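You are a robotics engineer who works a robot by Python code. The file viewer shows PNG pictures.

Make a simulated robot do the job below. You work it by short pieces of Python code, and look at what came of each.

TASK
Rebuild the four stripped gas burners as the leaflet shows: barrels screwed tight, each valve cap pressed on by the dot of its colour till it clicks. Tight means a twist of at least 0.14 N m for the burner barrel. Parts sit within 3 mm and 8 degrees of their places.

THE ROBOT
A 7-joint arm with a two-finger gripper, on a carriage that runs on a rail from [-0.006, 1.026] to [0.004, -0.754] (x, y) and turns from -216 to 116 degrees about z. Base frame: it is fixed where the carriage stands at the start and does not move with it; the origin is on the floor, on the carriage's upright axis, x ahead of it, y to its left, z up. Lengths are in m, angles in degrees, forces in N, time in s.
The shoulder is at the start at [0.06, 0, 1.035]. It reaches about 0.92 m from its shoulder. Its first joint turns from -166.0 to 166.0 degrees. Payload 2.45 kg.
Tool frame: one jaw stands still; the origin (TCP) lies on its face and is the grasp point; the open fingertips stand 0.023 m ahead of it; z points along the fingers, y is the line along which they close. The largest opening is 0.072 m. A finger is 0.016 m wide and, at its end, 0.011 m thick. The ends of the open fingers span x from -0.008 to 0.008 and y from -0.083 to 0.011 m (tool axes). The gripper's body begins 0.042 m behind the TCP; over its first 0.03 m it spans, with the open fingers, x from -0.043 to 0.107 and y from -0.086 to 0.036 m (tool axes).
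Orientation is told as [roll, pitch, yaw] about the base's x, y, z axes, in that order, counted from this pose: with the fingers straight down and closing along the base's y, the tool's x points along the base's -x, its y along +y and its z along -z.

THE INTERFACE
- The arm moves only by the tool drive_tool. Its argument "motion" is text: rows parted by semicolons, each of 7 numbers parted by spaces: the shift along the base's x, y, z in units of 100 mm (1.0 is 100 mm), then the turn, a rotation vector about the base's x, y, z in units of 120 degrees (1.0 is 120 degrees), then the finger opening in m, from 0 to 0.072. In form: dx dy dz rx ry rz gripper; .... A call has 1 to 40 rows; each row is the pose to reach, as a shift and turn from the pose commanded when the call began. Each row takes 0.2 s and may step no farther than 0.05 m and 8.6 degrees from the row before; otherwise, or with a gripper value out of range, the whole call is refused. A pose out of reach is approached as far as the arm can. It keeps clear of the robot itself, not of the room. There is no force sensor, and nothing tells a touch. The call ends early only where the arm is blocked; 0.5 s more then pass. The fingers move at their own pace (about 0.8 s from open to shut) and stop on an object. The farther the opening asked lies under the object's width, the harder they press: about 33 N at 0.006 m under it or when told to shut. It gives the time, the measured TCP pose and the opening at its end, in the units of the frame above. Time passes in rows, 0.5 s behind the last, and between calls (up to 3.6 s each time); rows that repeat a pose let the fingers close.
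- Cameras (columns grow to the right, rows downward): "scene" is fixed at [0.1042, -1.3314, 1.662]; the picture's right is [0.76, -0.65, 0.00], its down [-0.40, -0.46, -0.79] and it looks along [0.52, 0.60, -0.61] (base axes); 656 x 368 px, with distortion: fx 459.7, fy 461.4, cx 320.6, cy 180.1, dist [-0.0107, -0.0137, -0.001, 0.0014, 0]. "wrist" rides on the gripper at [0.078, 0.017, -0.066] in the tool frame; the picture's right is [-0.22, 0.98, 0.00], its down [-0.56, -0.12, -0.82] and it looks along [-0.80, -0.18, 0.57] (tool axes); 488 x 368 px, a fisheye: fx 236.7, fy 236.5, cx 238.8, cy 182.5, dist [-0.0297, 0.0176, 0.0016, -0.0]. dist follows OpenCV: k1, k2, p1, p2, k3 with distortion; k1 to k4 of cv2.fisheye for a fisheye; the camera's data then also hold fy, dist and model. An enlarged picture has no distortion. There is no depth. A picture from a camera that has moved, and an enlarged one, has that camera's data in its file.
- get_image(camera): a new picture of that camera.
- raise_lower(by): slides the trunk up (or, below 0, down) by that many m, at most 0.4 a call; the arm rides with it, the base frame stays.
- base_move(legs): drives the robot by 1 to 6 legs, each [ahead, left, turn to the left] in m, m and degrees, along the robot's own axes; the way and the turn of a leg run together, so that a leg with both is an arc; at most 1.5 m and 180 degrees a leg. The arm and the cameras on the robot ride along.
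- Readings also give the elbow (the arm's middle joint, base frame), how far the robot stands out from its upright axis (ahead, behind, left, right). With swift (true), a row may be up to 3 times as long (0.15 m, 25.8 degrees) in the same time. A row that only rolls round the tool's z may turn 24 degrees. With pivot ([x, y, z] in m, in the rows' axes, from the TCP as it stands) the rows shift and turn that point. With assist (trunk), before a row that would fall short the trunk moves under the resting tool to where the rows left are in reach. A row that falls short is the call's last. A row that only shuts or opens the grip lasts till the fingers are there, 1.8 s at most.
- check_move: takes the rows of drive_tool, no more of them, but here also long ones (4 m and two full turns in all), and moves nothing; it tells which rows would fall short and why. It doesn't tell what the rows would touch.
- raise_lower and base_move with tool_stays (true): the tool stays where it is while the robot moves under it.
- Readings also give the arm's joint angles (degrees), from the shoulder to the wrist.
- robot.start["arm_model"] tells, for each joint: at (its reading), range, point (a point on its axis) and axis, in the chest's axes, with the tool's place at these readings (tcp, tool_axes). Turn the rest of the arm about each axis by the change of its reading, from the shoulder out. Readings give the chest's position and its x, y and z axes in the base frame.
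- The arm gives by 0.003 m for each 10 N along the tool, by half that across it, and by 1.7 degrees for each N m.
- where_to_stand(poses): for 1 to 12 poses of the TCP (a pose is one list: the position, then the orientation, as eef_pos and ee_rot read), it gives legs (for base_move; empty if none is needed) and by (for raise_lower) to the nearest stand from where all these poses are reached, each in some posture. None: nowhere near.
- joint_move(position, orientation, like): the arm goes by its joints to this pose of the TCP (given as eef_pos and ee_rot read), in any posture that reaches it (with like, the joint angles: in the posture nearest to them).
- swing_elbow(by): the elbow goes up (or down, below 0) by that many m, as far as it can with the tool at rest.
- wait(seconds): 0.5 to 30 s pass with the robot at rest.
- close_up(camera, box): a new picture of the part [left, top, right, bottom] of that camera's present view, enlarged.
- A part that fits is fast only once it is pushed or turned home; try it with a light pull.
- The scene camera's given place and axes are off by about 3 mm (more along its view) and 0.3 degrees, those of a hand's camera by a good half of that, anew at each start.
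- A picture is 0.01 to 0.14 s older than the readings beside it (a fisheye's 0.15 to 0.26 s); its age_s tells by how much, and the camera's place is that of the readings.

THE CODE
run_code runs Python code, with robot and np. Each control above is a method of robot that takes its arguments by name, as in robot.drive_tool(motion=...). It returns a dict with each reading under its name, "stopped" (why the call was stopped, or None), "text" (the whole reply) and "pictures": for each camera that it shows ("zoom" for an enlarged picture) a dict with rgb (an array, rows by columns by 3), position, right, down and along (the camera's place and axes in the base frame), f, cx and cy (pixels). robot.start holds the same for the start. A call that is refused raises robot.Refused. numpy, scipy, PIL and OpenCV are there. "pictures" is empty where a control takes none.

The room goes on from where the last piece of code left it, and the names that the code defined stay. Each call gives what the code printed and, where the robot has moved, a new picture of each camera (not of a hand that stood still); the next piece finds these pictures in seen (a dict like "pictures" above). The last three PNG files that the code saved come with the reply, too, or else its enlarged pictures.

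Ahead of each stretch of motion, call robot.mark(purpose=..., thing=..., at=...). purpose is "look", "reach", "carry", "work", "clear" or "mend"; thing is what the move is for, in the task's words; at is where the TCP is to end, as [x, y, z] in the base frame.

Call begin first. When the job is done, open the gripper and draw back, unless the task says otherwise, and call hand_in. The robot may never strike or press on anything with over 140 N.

Request:
begin()

```text
The code runs in /workdir/runs/start0.
t: 0.0
eef_pos: [0.0778, -0.4098, 1.1205]
ee_rot: [0.1, 0.0, 0.1]
finger_gap: 0.072
joint angles: [62.1, 11.5, -29.6, 109.2, -13.3, 71.6, -114.3]
elbow: [0.0964, -0.1093, 1.4263]
trunk travel left (down, up): [-0.518, 0.072]
robot x, y, heading: [0.0014, -0.0009, -0.2]
stands out: [0.219, 0.228, 1.237, 0.965]
chest position: [0.0012, -0.0009, 1.035]
chest axes: [[1.0, 0.0, 0.0], [0.0, 1.0, 0.0], [0.0, 0.0, 1.0]]
at 0 s; pictures: scene, wrist
```

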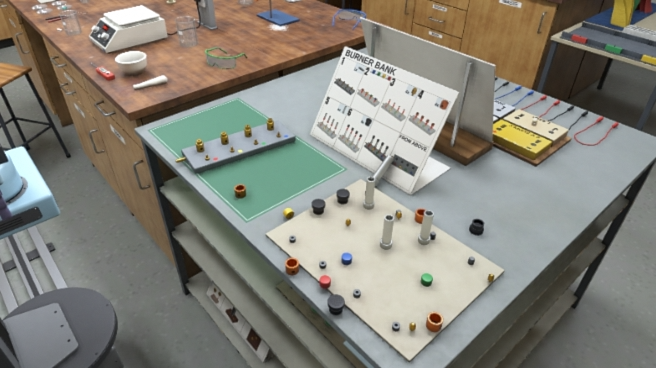

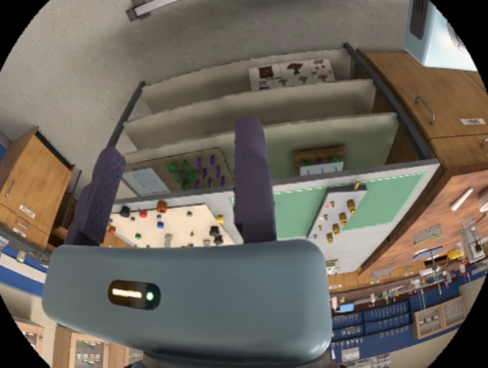

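```python
import numpy as np, cv2
from PIL import Image
print({k:v for k,v in robot.start.items() if k not in('pictures','text')})
print({c:{k:v for k,v in p.items() if k!='rgb'} for c,p in robot.start['pictures'].items()})
def sv(p,name):
    Image.fromarray(np.asarray(p['rgb']).astype('uint8')).save(name)
r=robot.close_up(camera='scene',box=[300,35,470,200]); print(r['text'], r['pictures']['zoom']['rgb'].shape);sv(r['pictures']['zoom'],'a.png')
r=robot.close_up(camera='scene',box=[170,105,310,210]); sv(r['pictures']['zoom'],'b.png')
r=robot.close_up(camera='scene',box=[260,160,510,365]); sv(r['pictures']['zoom'],'c.png')
```

```text
{'stopped': None, 't': 0.0, 'eef_pos': [0.0778, -0.4098, 1.1205], 'ee_rot': [0.1, 0.0, 0.1], 'finger_gap': 0.072, 'joint angles': [62.1, 11.5, -29.6, 109.2, -13.3, 71.6, -114.3], 'elbow': [0.0964, -0.1093, 1.4263], 'trunk travel left (down, up)': [-0.518, 0.072], 'robot x, y, heading': [0.0014, -0.0009, -0.2], 'stands out': [0.219, 0.228, 1.237, 0.965], 'chest position': [0.0012, -0.0009, 1.035], 'chest axes': [[1.0, 0.0, 0.0], [0.0, 1.0, 0.0], [0.0, 0.0, 1.0]], 'arm_model': {'at': [62.11, 11.54, -29.65, 109.24, -13.32, 71.58, -114.27], 'range': [[-164.0, 164.0], [-84.0, 118.0], [-147.0, 147.0], [2.0, 147.0], [-164.0, 164.0], [-164.0, 164.0], [-172.0, 172.0]], 'point': [[0.06, 0.0, -0.1684], [0.06, 0.0, 0.0], [0.0714, -0.0215, 0.1193], [0.0965, -0.1094, 0.391], [0.0924, -0.2185, 0.3737], [0.0775, -0.4105, 0.2664], [0.0775, -0.4105, 0.1964]], 'axis': [[0.0, 0.0, -1.0], [0.8838, 0.4678, 0.0], [0.0936, -0.1768, 0.9798], [0.9949, -0.0218, -0.099], [-0.0675, -0.8708, -0.487], [0.7894, -0.3559, -0.5001], [0.0, -0.0001, -1.0]], 'slides': [False, False, False, False, False, False, False], 'tcp': [0.0775, -0.4105, 0.0848], 'tool_axes': [[-1.0, -0.0001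, 0.0], [-0.0001, 1.0, -0.0001], [0.0, -0.0001, -1.0]]}}
{'scene': {'position': array([ 0.1042, -1.3314,  1.662 ]), 'right': array([ 0.7583, -0.6519,  0.    ]), 'down': array([-0.3987, -0.4637, -0.7912]), 'along': array([ 0.5158,  0.6   , -0.6116]), 'f': 459.7, 'cx': 320.6, 'cy': 180.1, 'fy': 461.4, 'dist': array([-0.0107, -0.0137, -0.001 ,  0.0014,  0.    ]), 'model': 'radial', 'age_s': 0.053}, 'wrist': {'position': array([-0.0015, -0.3945,  1.1869]), 'right': array([ 2.168e-01,  9.762e-01, -6.000e-04]), 'down': array([ 0.5593, -0.1237,  0.8197]), 'along': array([ 0.8002, -0.1781, -0.5728]), 'f': 236.7, 'cx': 238.8, 'cy': 182.5, 'fy': 236.5, 'dist': array([-0.0297,  0.0176,  0.0016, -0.    ]), 'model': 'fisheye', 'age_s': 0.233}}
2.27 times; it has an f, cx and cy of its own (373, 656, 3)
at 0 s; pictures: a.png, b.png, c.png
```

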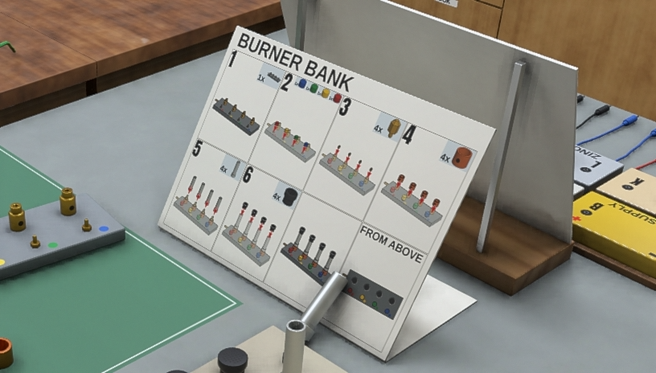

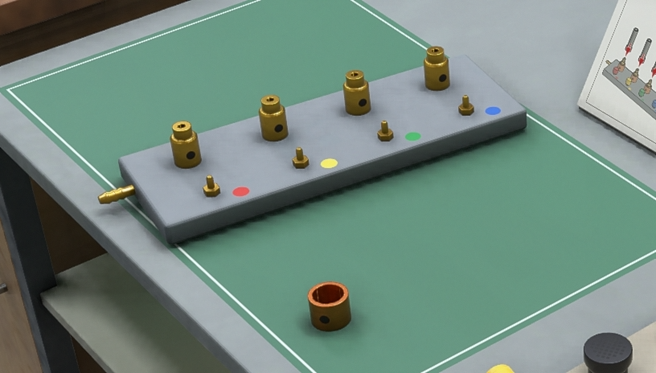

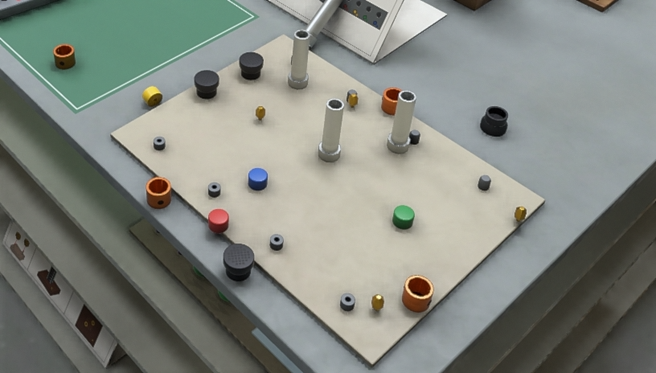

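```python
def cu(box,name=None,cam='scene',up=1):
    p=robot.close_up(camera=cam,box=box)['pictures']['zoom']
    if name:
        im=Image.fromarray(np.asarray(p['rgb']).astype('uint8'))
        if up!=1: im=im.resize((int(im.width*up),int(im.height*up)),Image.BICUBIC)
        im.save(name)
    return p
p=cu([325,55,405,118],'a.png',up=2); print({k:v for k,v in p.items() if k!='rgb'})
cu([375,72,460,135],'b.png',up=2)
cu([308,100,395,165],'c.png',up=2)
```

```text
{'position': array([ 0.1042, -1.3314,  1.662 ]), 'right': array([ 0.7583, -0.6519,  0.    ]), 'down': array([-0.3987, -0.4637, -0.7912]), 'along': array([ 0.5158,  0.6   , -0.6116]), 'f': 2729.2, 'cx': 64.5, 'cy': 740.0, 'age_s': 0.053}
at 0 s; pictures: a.png, b.png, c.png
```

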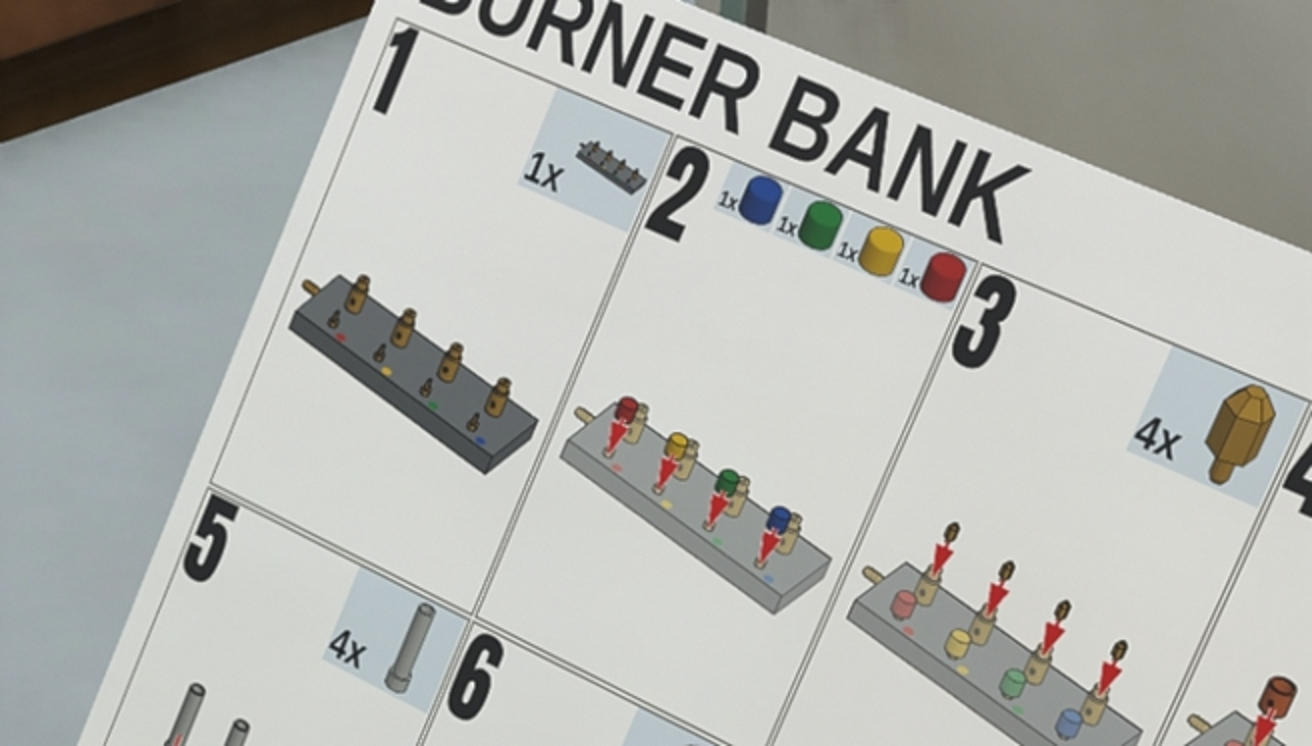

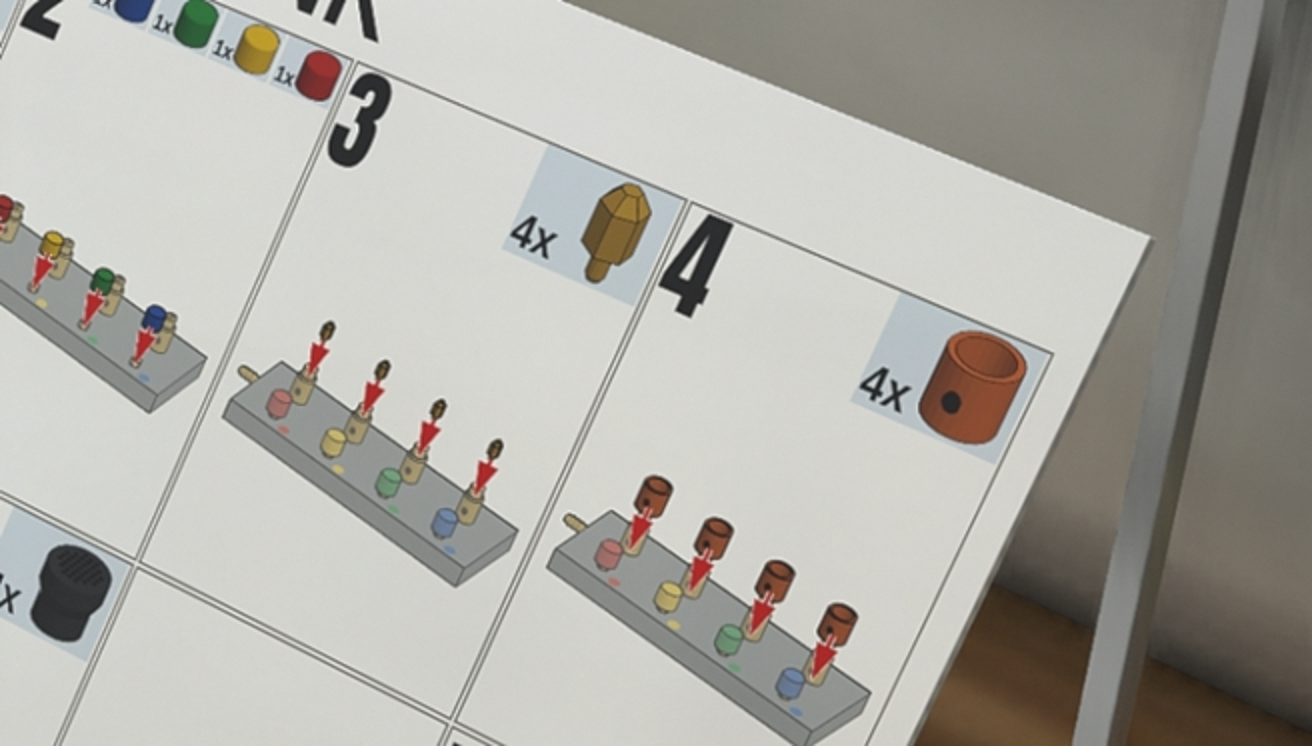

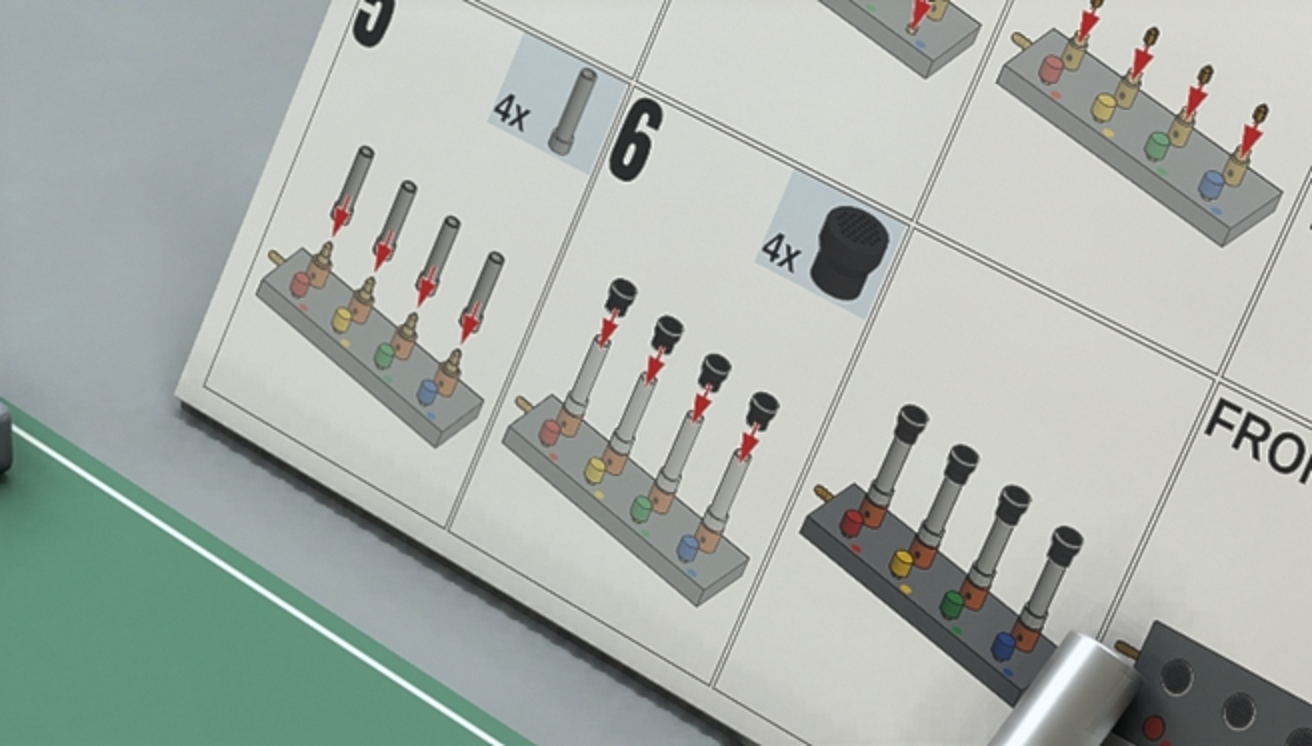

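```python
cu([355,125,440,192],'a.png',up=2)
cu([270,170,380,240],'b.png',up=2)
cu([350,150,500,260],'c.png',up=2)
```

```text
at 0 s; pictures: a.png, b.png, c.png
```

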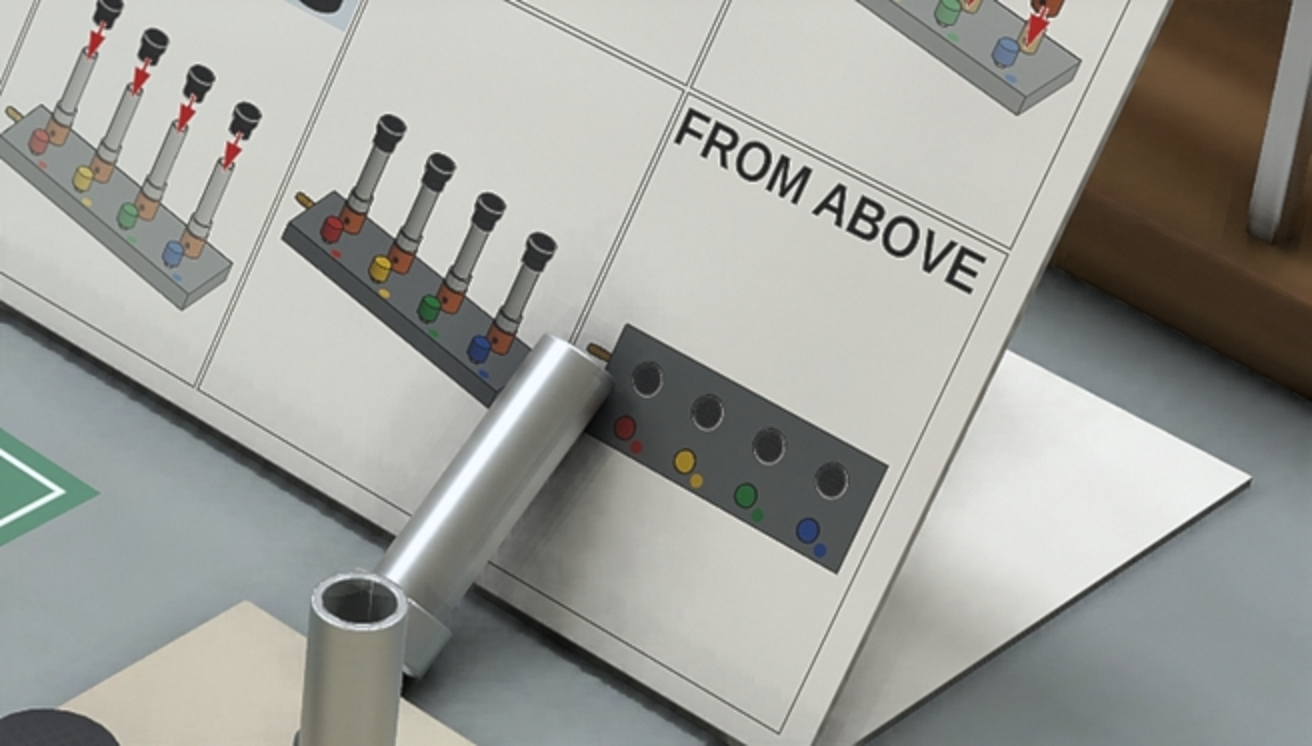

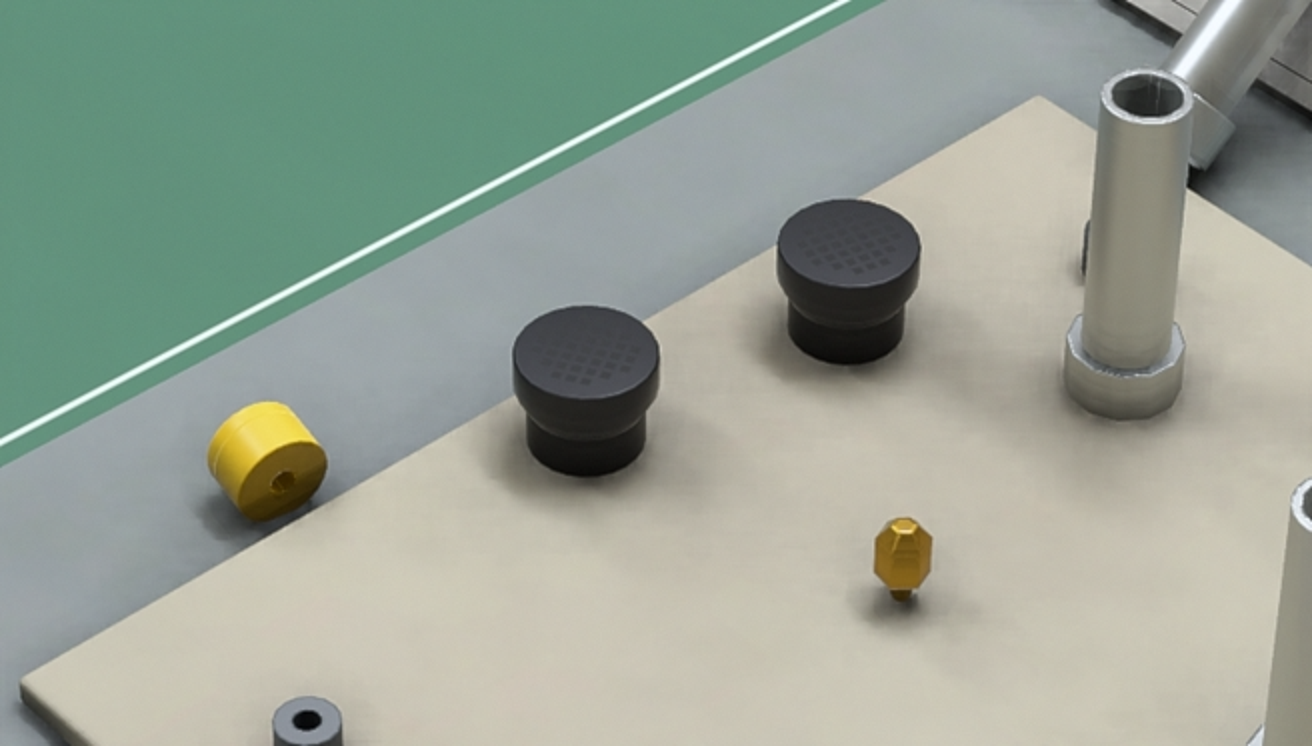

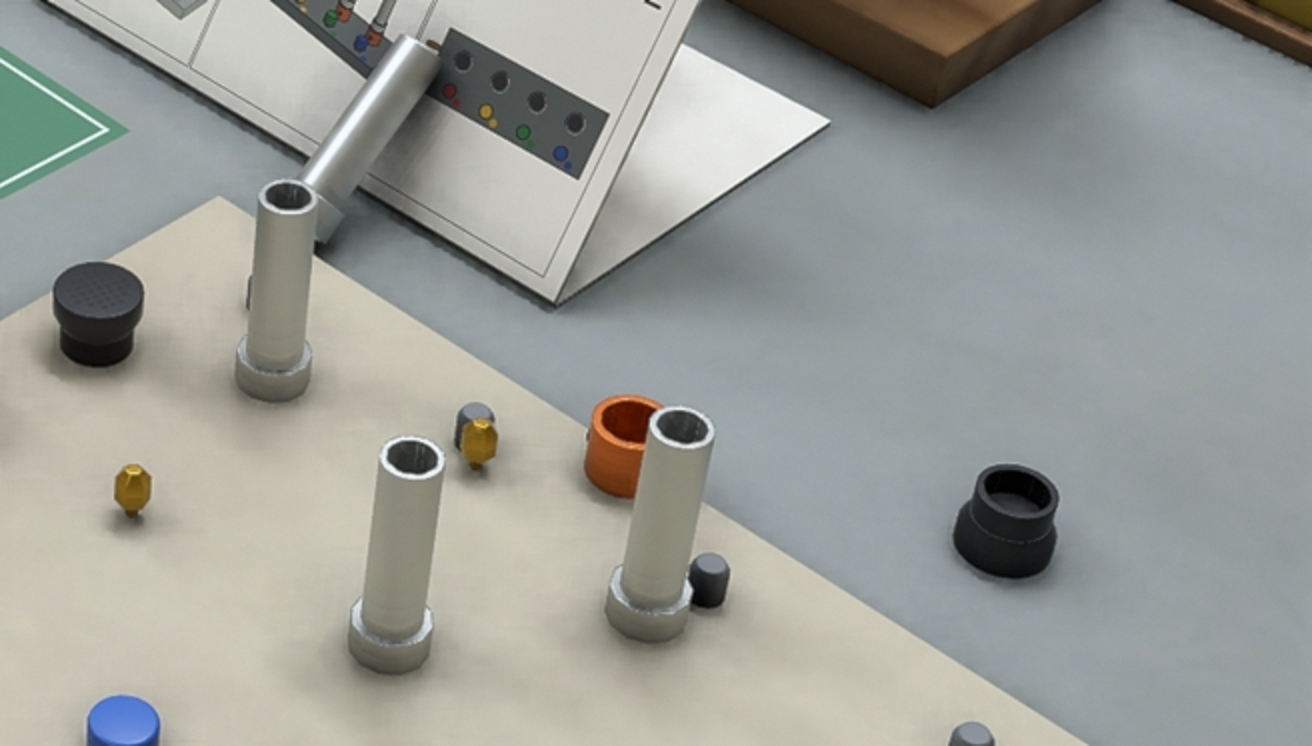

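```python
cu([275,225,385,287],'a.png',up=2)
cu([310,275,450,345],'b.png',up=2)
cu([405,235,515,297],'c.png',up=2)
```

```text
at 0 s; pictures: a.png, b.png, c.png
```

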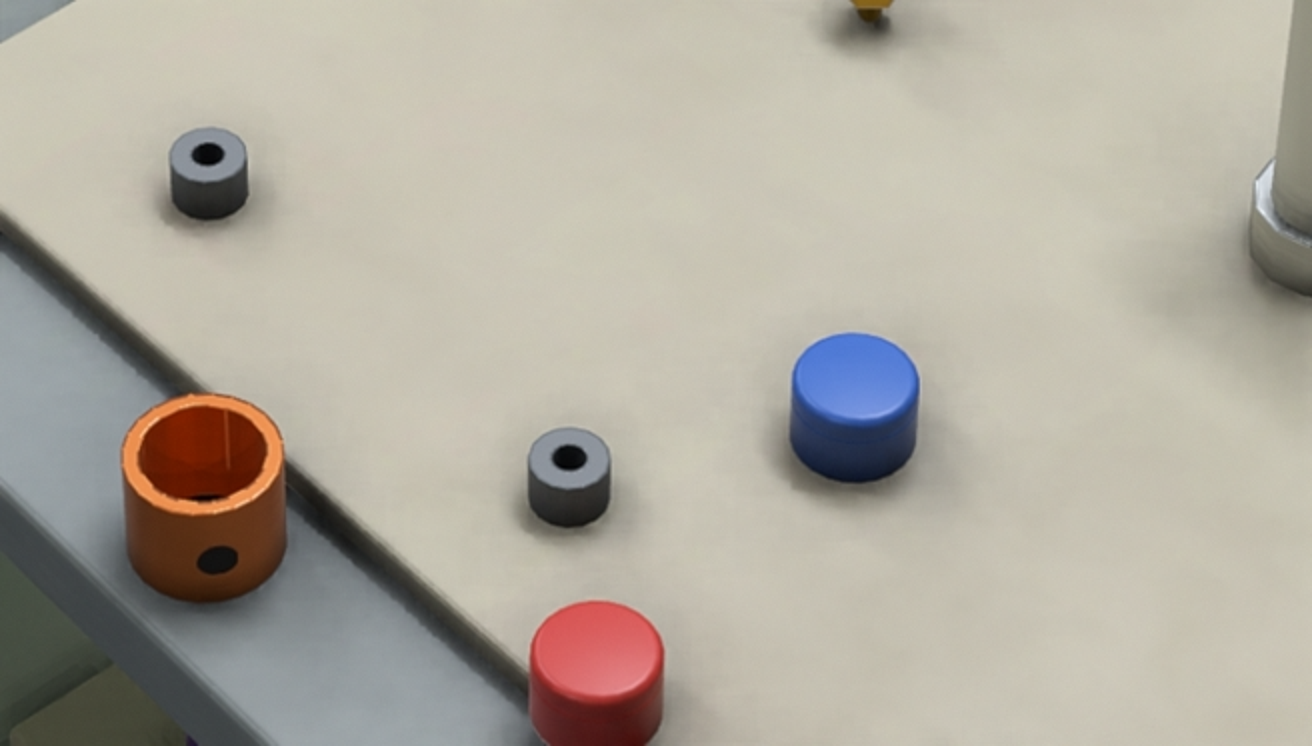

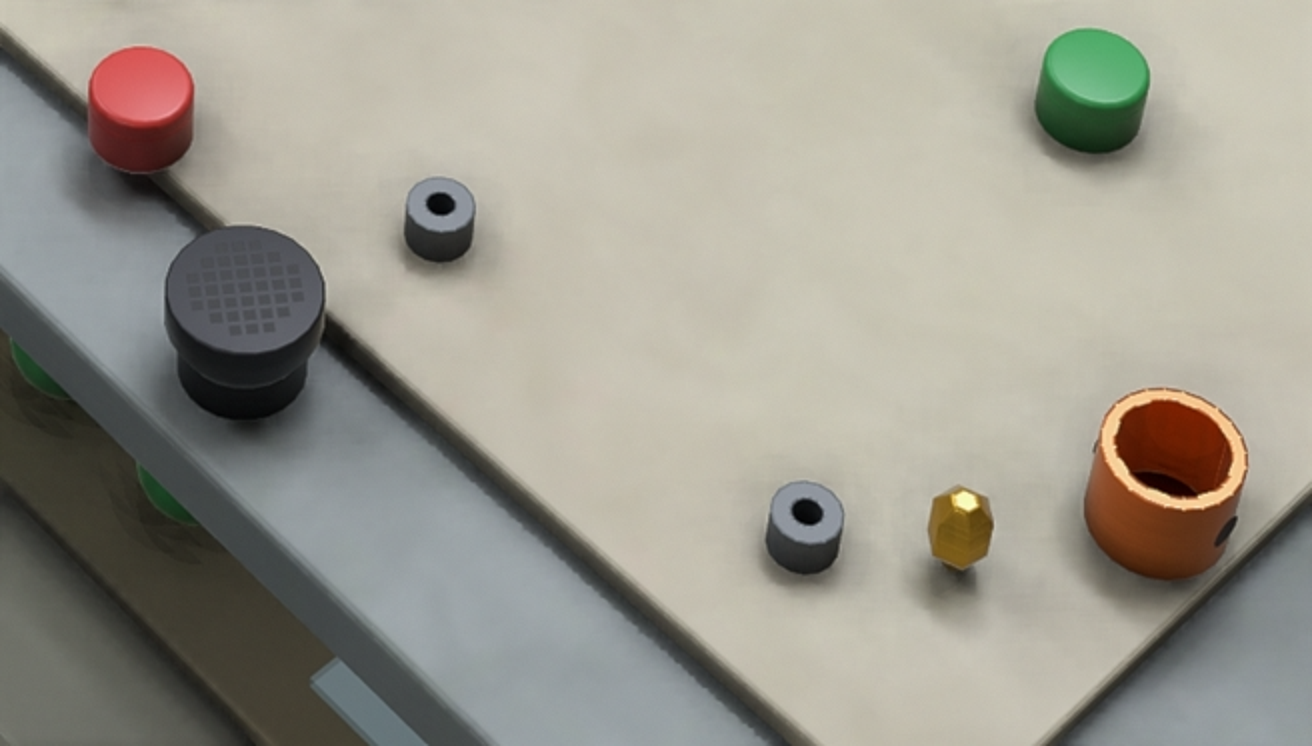

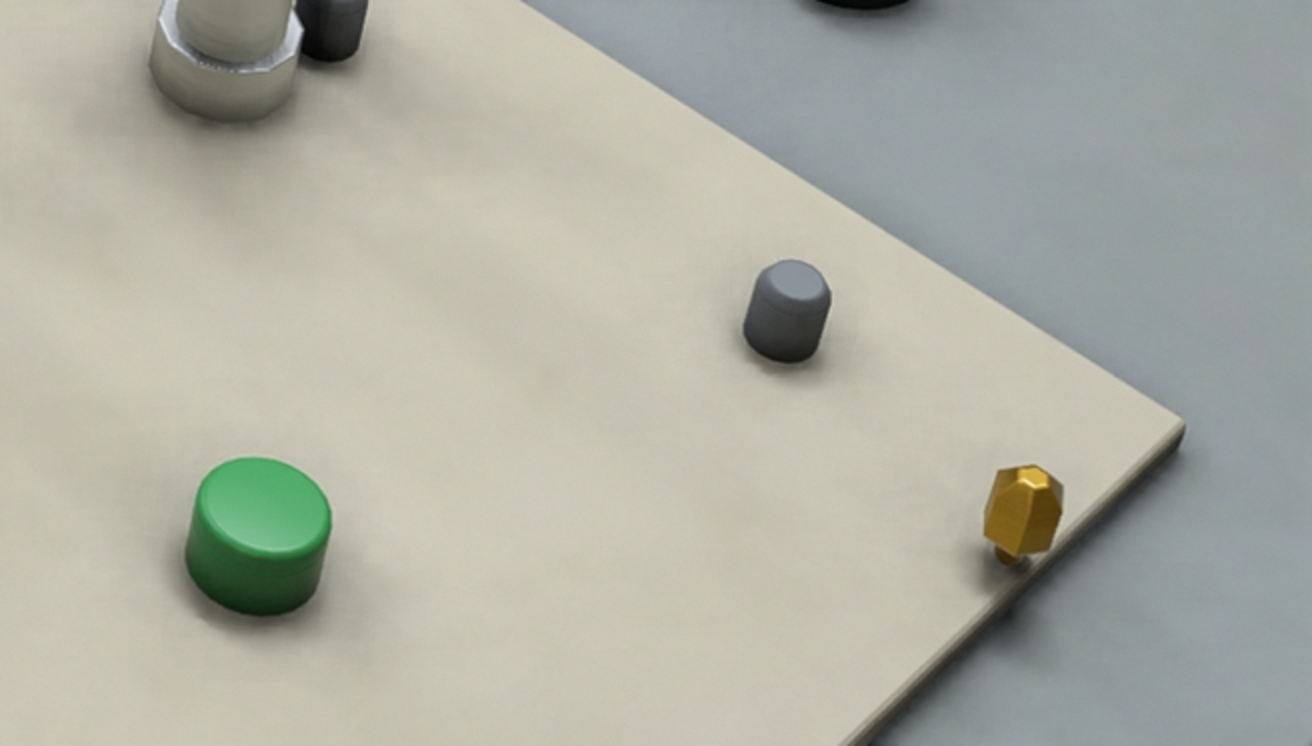

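```python
cu([170,125,260,175],'a.png',up=2)
cu([220,110,310,160],'b.png',up=2)
cu([380,190,470,240],'c.png',up=2)
```

```text
at 0 s; pictures: a.png, b.png, c.png
```

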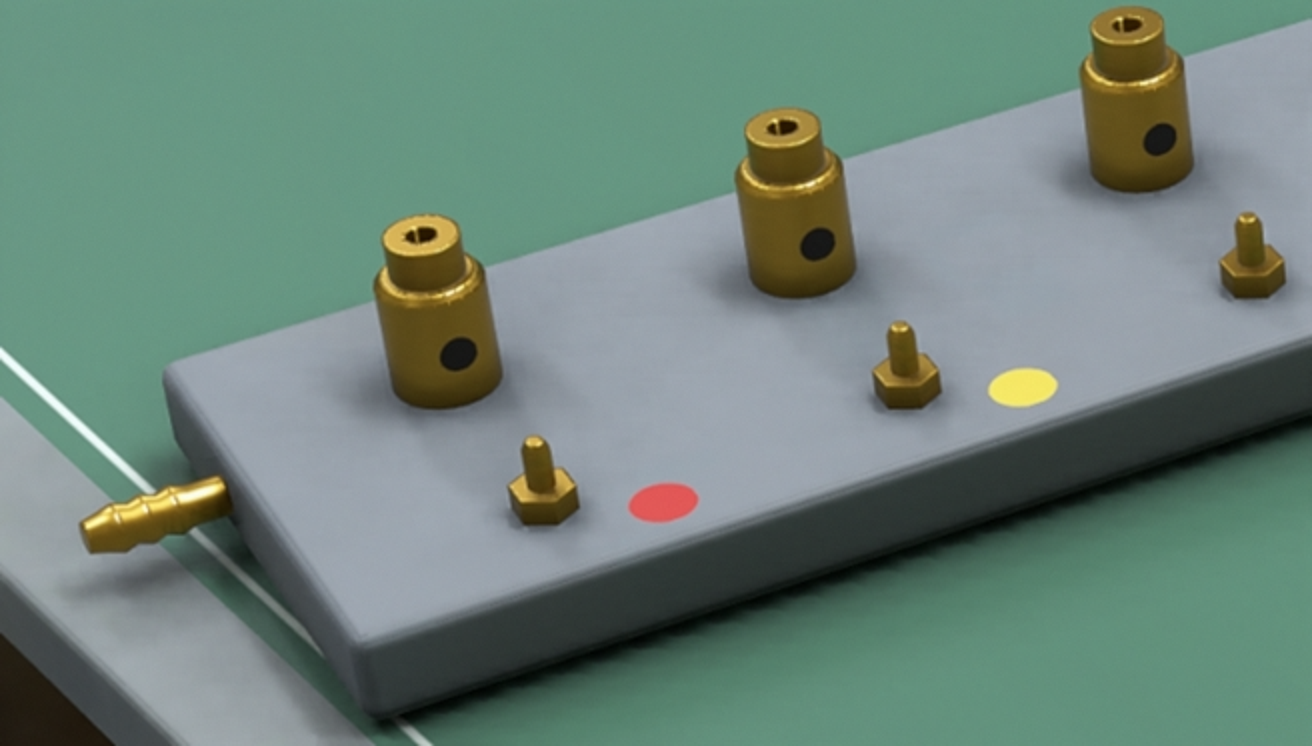

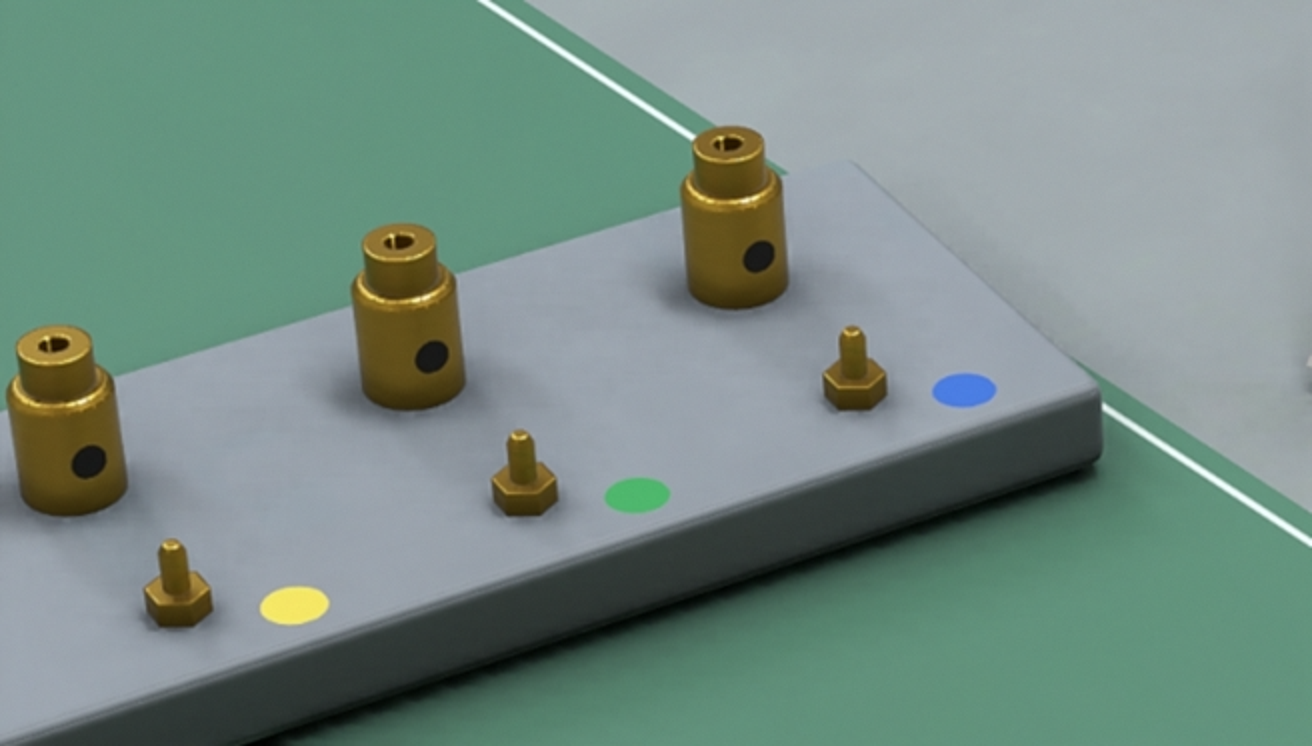

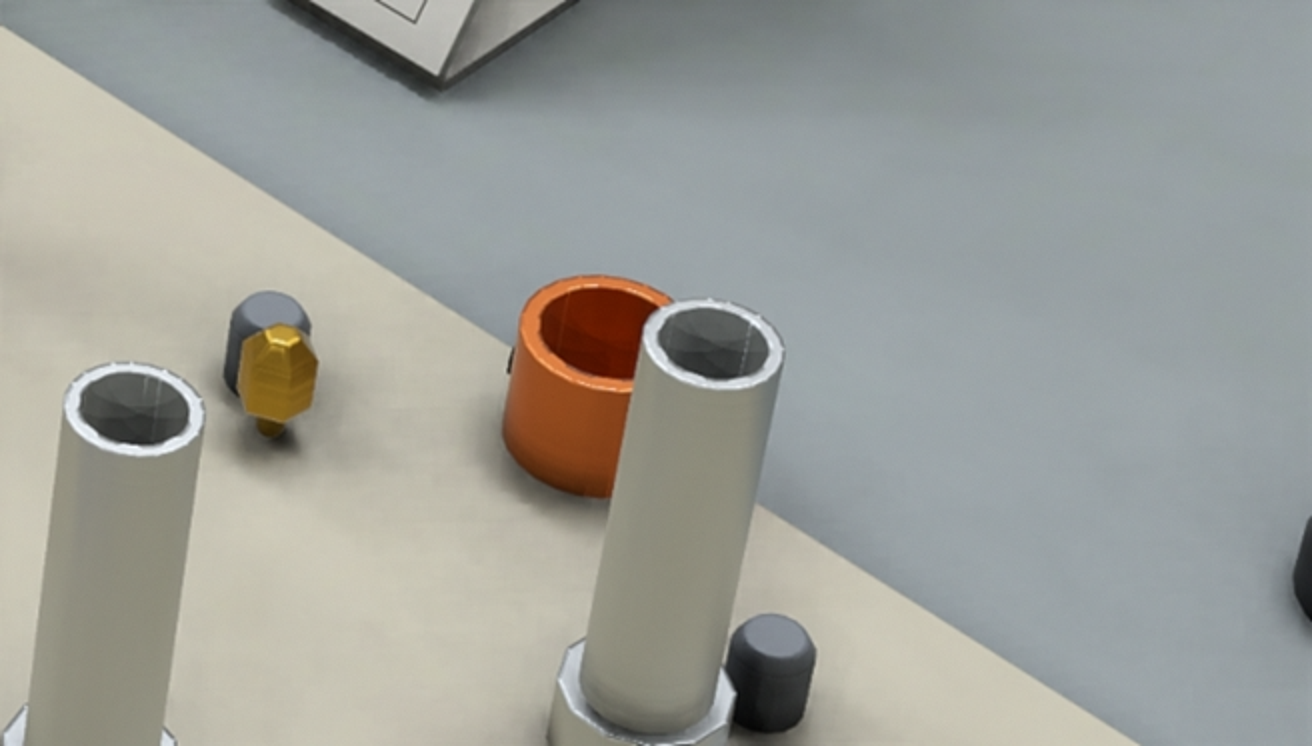

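```python
W0a=cu([295,175,385,255],'a.png',cam='wrist',up=2); print({k:v for k,v in W0a.items() if k!='rgb'},W0a['rgb'].shape)
W0b=cu([100,190,240,260],'b.png',cam='wrist',up=2); print({k:v for k,v in W0b.items() if k!='rgb'})
im=Image.fromarray(robot.start['pictures']['wrist']['rgb']).resize((976,736),Image.BICUBIC); im.save('c.png')
```

```text
{'position': array([-0.0015, -0.3945,  1.1869]), 'right': array([ 2.168e-01,  9.762e-01, -6.000e-04]), 'down': array([ 0.5593, -0.1237,  0.8197]), 'along': array([ 0.8002, -0.1781, -0.5728]), 'f': 963.9, 'cx': -234.1, 'cy': 82.4, 'age_s': 0.233} (488, 488, 3)
{'position': array([-0.0015, -0.3945,  1.1869]), 'right': array([ 2.168e-01,  9.762e-01, -6.000e-04]), 'down': array([ 0.5593, -0.1237,  0.8197]), 'along': array([ 0.8002, -0.1781, -0.5728]), 'f': 688.2, 'cx': 484.0, 'cy': 97.7, 'age_s': 0.233}
at 0 s; pictures: a.png, b.png, c.png
```

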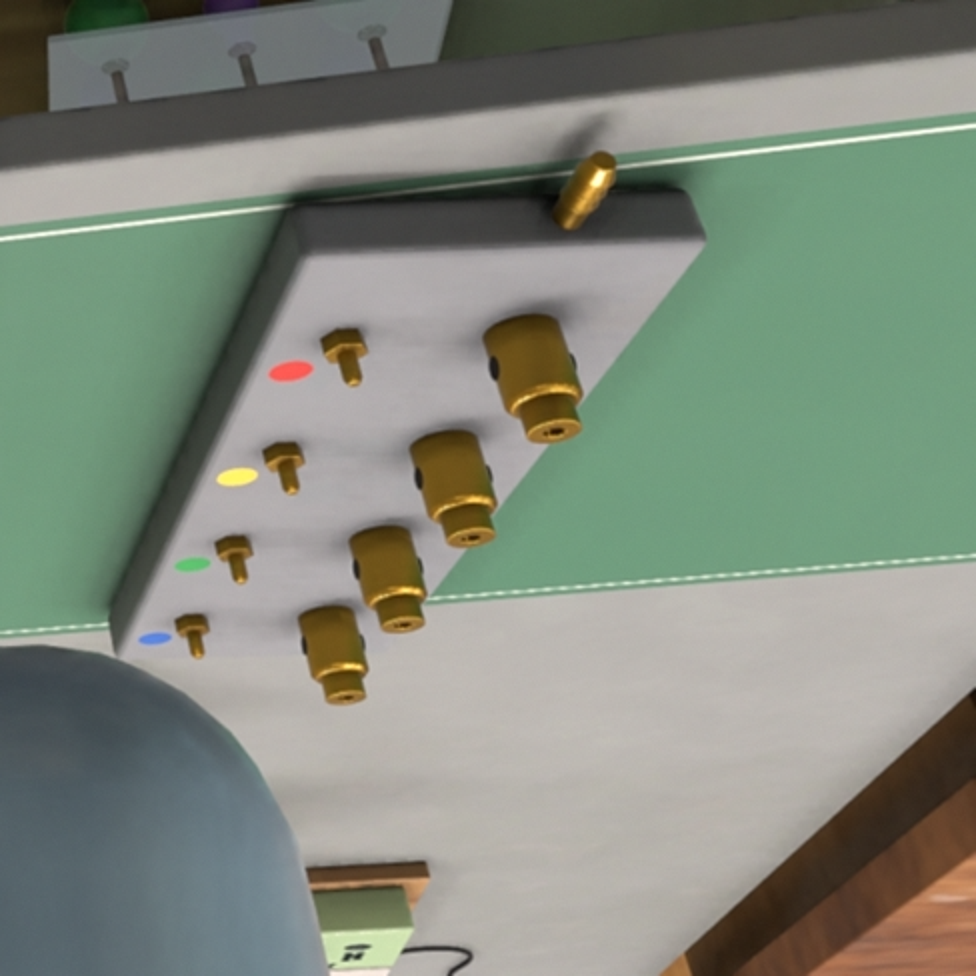

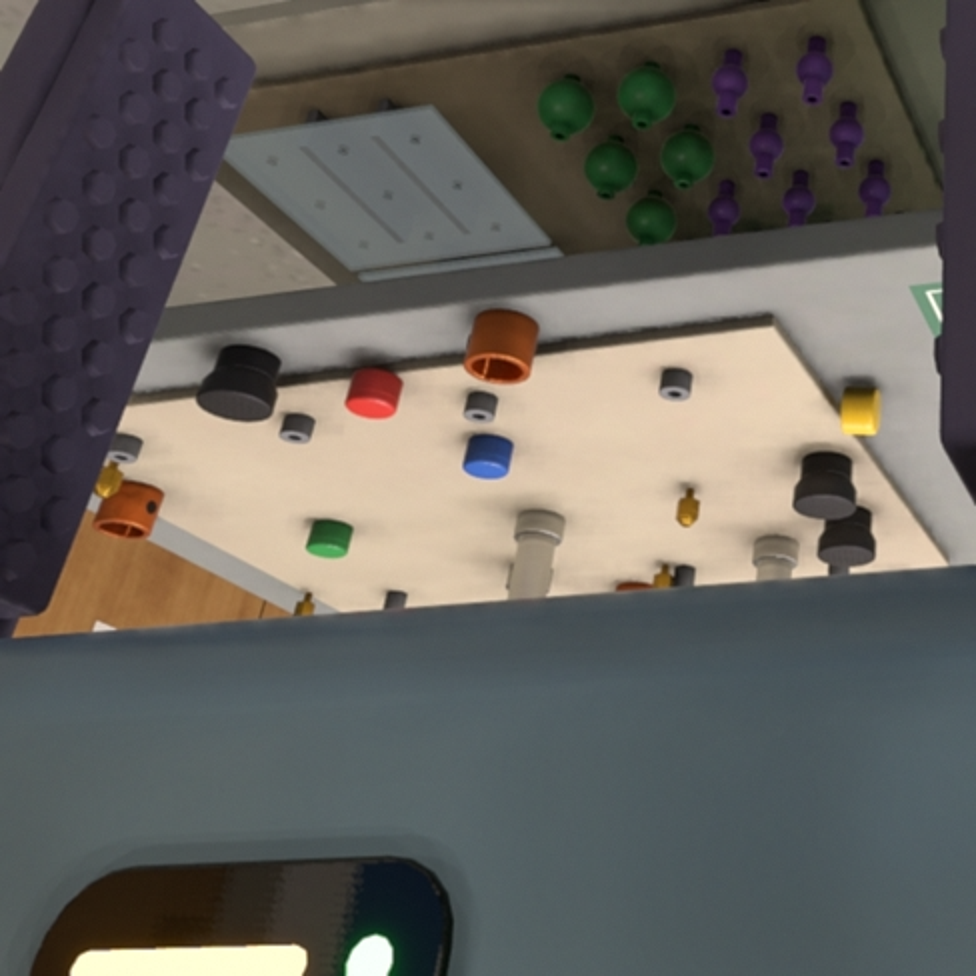

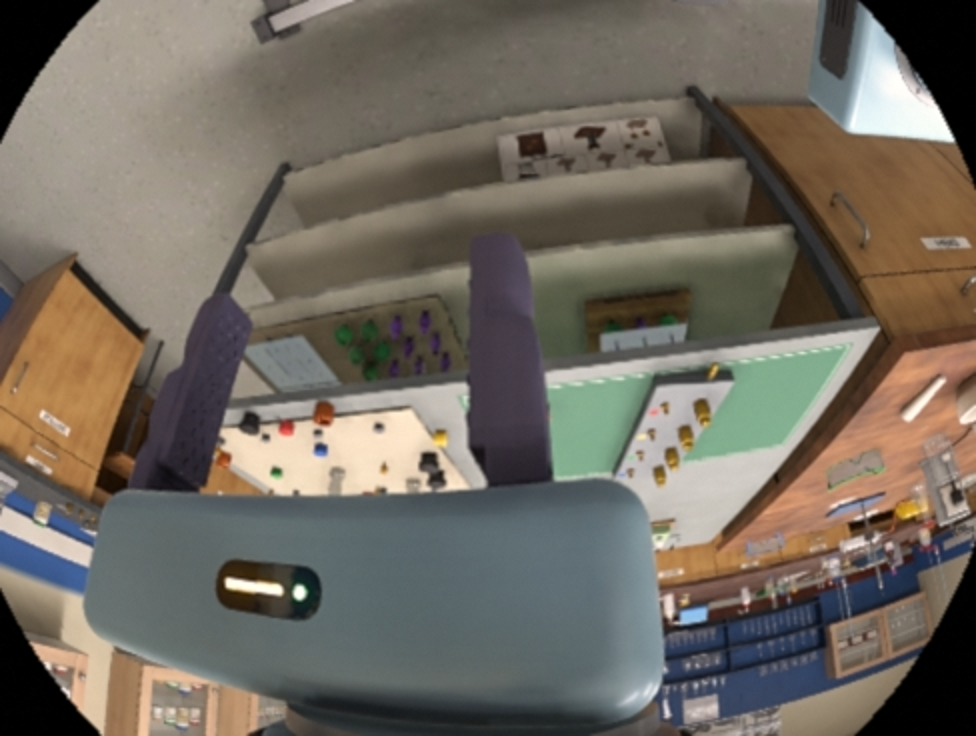

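```python
from scipy.spatial.transform import Rotation as Rot
from scipy.optimize import least_squares
def camR(p): 
    M=np.array([p['right'],p['down'],p['along']],float)
    u,s,vt=np.linalg.svd(M); return u@vt
def ray(p,u,v):
    d=camR(p).T@np.array([(u-p['cx'])/p['f'],(v-p['cy'])/p.get('fy',p['f']),1.0]); return np.array(p['position'],float),d/np.linalg.norm(d)
def proj(p,X):
    X=np.asarray(X,float); c=(X-p['position'])@camR(p).T
    return np.stack([p['cx']+p['f']*c[...,0]/c[...,2],p['cy']+p.get('fy',p['f'])*c[...,1]/c[...,2]],-1)
def onz(p,u,v,z):
    o,d=ray(p,u,v); return o+d*(z-o[2])/d[2]
def tri(rays):
    A=np.zeros((3,3));b=np.zeros(3)
    for o,d in rays:
        P=np.eye(3)-np.outer(d,d);A+=P;b+=P@o
    X=np.linalg.solve(A,b)
    return X,[np.linalg.norm(np.cross(X-o,d)) for o,d in rays]
Sa=cu([170,125,260,175]);Sb=cu([220,110,310,160]);Sc=cu([275,225,385,287]);Sd=cu([310,275,450,345]);Se=cu([270,170,380,240]);Sf=cu([405,235,515,297]);Sg=cu([380,190,470,240])
def r2(p,u,v): return ray(p,(u+.5)/2-.5,(v+.5)/2-.5)
C={'reddot':(Sa,663,502,W0a,290,371),'yeldot':(Sa,1023,387,W0a,237,477),'grndot':(Sb,637,495,W0a,192,564),'bludot':(Sb,964,390,W0a,155,638),
'post1':(Sa,421,235,W0a,555,431),'post2':(Sa,782,127,W0a,471,538),'post3':(Sb,399,242,W0a,403,625),'post4':(Sb,727,145,W0a,346,697),
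'stem1':(Sa,535,440,W0a,354,382),'stem2':(Sa,900,325,W0a,292,490),'stem3':(Sb,519,434,W0a,241,581),'stem4':(Sb,851,330,W0a,199,655),
'sock1':(Sc,208,153,W0b,675,392),'sock2':(Sc,569,457,W0b,479,414),'sock3':(Sd,440,203,W0b,295,435),'blue':(Sc,855,377,W0b,486,467),'red':(Sc,597,650,W0b,372,404),'green':(Sd,1096,67,W0b,327,547),
'collar':(Sc,203,453,W0b,498,368),'head':(Sd,245,289,W0b,237,404),'jet':(Se,904,524,W0b,686,525),'boardc':(Se,22,683,W0b,773,324)}
for k,(a,u,v,b,u2,v2) in C.items():
    X,e=tri([r2(a,u,v),r2(b,u2,v2)]); print(k,X.round(4),np.round(e[0]*2000,1))
```

```text
reddot [ 0.5992 -0.2733  0.8755] 5.5
yeldot [ 0.679  -0.2844  0.8749] 6.1
grndot [ 0.7584 -0.2957  0.8742] 6.3
bludot [ 0.8382 -0.3069  0.8736] 6.8
post1 [ 0.5882 -0.2037  0.9109] 5.2
post2 [ 0.6675 -0.2152  0.9107] 5.5
post3 [ 0.7473 -0.2264  0.9099] 6.1
post4 [ 0.8265 -0.2376  0.9092] 6.4
stem1 [ 0.5804 -0.2589  0.8916] 4.9
stem2 [ 0.6599 -0.2701  0.8909] 5.0
stem3 [ 0.7392 -0.2816  0.8907] 5.9
stem4 [ 0.819  -0.2925  0.8897] 6.2
sock1 [ 0.5766 -0.6767  0.8677] 6.1
sock2 [ 0.5792 -0.787   0.867 ] 6.4
sock3 [ 0.5819 -0.8972  0.8664] 6.8
blue [ 0.6322 -0.8108  0.8715] 6.3
red [ 0.5495 -0.8293  0.8712] 6.1
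green [ 0.7258 -0.9717  0.8698] 6.5
collar [ 0.523  -0.7448  0.8736] 6.9
head [ 0.5274 -0.8903  0.8748] 7.5
jet [ 0.7163 -0.7262  0.8795] 7.2
boardc [ 0.5409 -0.6135  0.8555] 6.9
at 0 s; pictures: 023_zoom.png, 024_zoom.png, 025_zoom.png
```

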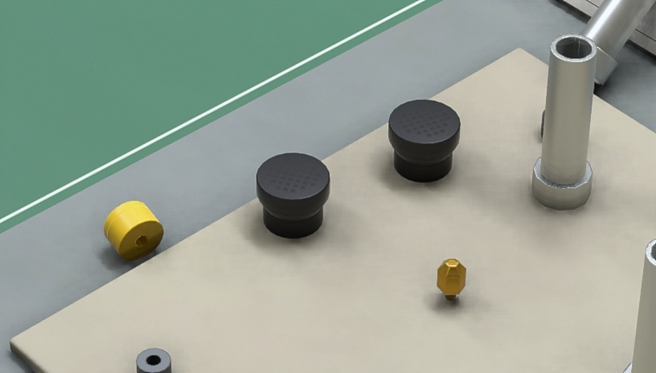

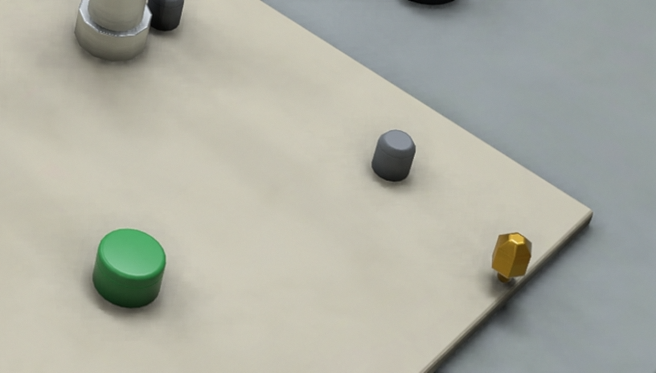

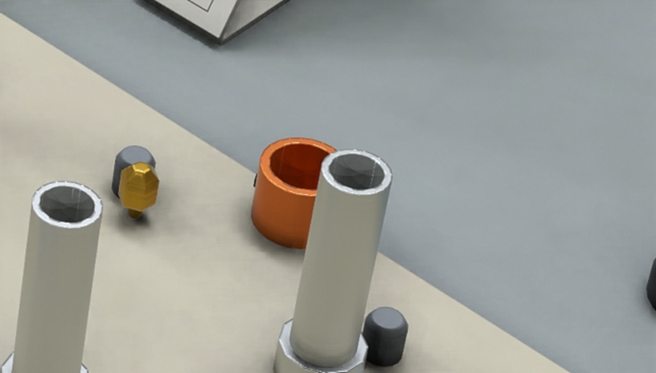

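```python
S0=robot.start['pictures']['scene']
def undist_scene(u,v):
    K=np.array([[S0['f'],0,S0['cx']],[0,S0['fy'],S0['cy']],[0,0,1]])
    x=cv2.undistortPoints(np.array([[[u,v]]],float),K,S0['dist'])[0,0]
    return S0['cx']+x[0]*S0['f'],S0['cy']+x[1]*S0['fy']
def sz(u,v,z): return onz(S0,*undist_scene(u,v),z)
for k,(u,v,z) in dict(yellow=(289,213,.862),headA=(318,203,.88),headB=(343,193,.88),headC=(336,301,.875),headD=(478,222,.875),colA=(240,188,.875),colB=(292,263,.875),colC=(435,319,.88),colD=(421,212,.88),
  jetA=(348,220,.879),jetB=(399,212,.879),jetC=(491,276,.879),jetD=(412,324,.879),barA=(369,204,.86),barB=(387,244,.86),barC=(425,240,.86),barDfoot=(374,186,.86),
  leafL=(309,135,.85),leafR=(412,194,.85),leafBack=(450,166,.85),tabFL=(135,127,.85),tabF=(385,368,.85),boardFL=(265,234,.855),boardBL=(360,180,.855),boardBR=(504,271,.855),boardFR=(411,360,.855)).items():
    print(k,sz(u,v,z).round(3))
for P in ([0.747,-0.226,0.92],[0.78,-0.23,0.92],[0.79,-0.23,0.92],[0.80,-0.23,0.92],[0.8265,-0.2376,0.92],[0.9,-0.75,0.88]):
    r=robot.where_to_stand(poses=[P+[0,0,0]]); print(P,r['text'])
```

```text
yellow [ 0.625 -0.599  0.862]
headA [ 0.695 -0.634  0.88 ]
headB [ 0.773 -0.646  0.88 ]
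headC [ 0.524 -0.893  0.875]
headD [ 0.955 -0.946  0.875]
colA [ 0.577 -0.442  0.875]
colB [ 0.518 -0.75   0.875]
colC [ 0.642 -1.058  0.88 ]
colD [ 0.871 -0.832  0.88 ]
jetA [ 0.71  -0.731  0.879]
jetB [ 0.83  -0.795  0.879]
jetC [ 0.824 -1.068  0.879]
jetD [ 0.598 -1.035  0.879]
barA [ 0.811 -0.708  0.86 ]
barB [ 0.738 -0.84   0.86 ]
barC [ 0.818 -0.892  0.86 ]
barDfoot [ 0.877 -0.663  0.86 ]
leafL [ 0.918 -0.326  0.85 ]
leafR [ 0.941 -0.748  0.85 ]
leafBack [ 1.129 -0.736  0.85 ]
tabFL [0.501 0.101 0.85 ]
tabF [ 0.503 -1.054  0.85 ]
boardFL [ 0.537 -0.615  0.855]
boardBL [ 0.871 -0.613  0.855]
boardBR [ 0.882 -1.071  0.855]
boardFR [ 0.55  -1.077  0.855]
[0.747, -0.226, 0.92] legs: [[0.0008, -0.1446, 0.0]]
by: 0.0
[0.78, -0.23, 0.92] legs: None
by: None
[0.79, -0.23, 0.92] legs: None
by: None
[0.8, -0.23, 0.92] legs: None
by: None
[0.8265, -0.2376, 0.92] legs: None
by: None
[0.9, -0.75, 0.88] legs: None
by: None
at 0 s; pictures: scene, wrist
```

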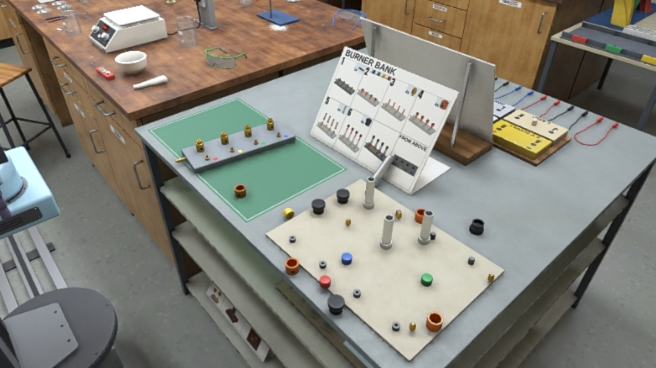

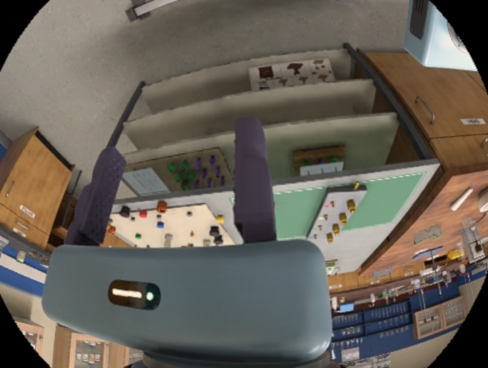

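```python
AM=robot.start['arm_model']
q0=np.array(AM['at']);PT=np.array(AM['point']);AX=np.array(AM['axis']);AX/=np.linalg.norm(AX,axis=1)[:,None];RNG=np.array(AM['range'])
def fk(q,full=False):
    R=np.eye(3);t=np.zeros(3);pts=[]
    for i in range(7):
        pts.append(R@PT[i]+t)
        Ri=Rot.from_rotvec(AX[i]*np.radians(q[i]-q0[i])).as_matrix()
        t=R@(PT[i]-Ri@PT[i])+t;R=R@Ri
    p=R@np.array(AM['tcp'])+t;M=R@np.array(AM['tool_axes']).T
    return (p,M,pts) if full else (p,M)
for j4 in (2,5,10,15,20,25,30,40,50):
    q=q0.copy();q[3]=j4;p,M,pts=fk(q,True);print(j4,np.linalg.norm(pts[5]-pts[1]).round(4))
R0=np.diag([-1.,1,-1])
def Rof(rpy): return Rot.from_euler('xyz',rpy,degrees=True).as_matrix()@R0
def rpyof(R): return Rot.from_matrix(R@R0.T).as_euler('xyz',degrees=True)
p0=np.array(robot.start['eef_pos'])
def chk(poses,pc=p0,Rc=R0):
    rows=[]
    for p,R in poses:
        rows.append(' '.join('%.4f'%x for x in list((np.array(p)-pc)*10)+list(Rot.from_matrix(R@Rc.T).as_rotvec()*180/np.pi/120)+[0.072]))
    return robot.check_move(motion=';'.join(rows))
for x in (0.75,0.76,0.77,0.78,0.79):
    print(x,chk([([0.5,-0.2,1.0],R0),([x,0,0.9],R0)])['text'])
```

```text
2 0.7312
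5 0.7327
10 0.7339
15 0.7338
20 0.7324
25 0.7295
30 0.7253
40 0.7127
50 0.6948
0.75 every row is in reach
0.76 every row is in reach
0.77 every row is in reach
0.78 every row is in reach
0.79 every row is in reach
at 0 s; pictures: scene, wrist
```

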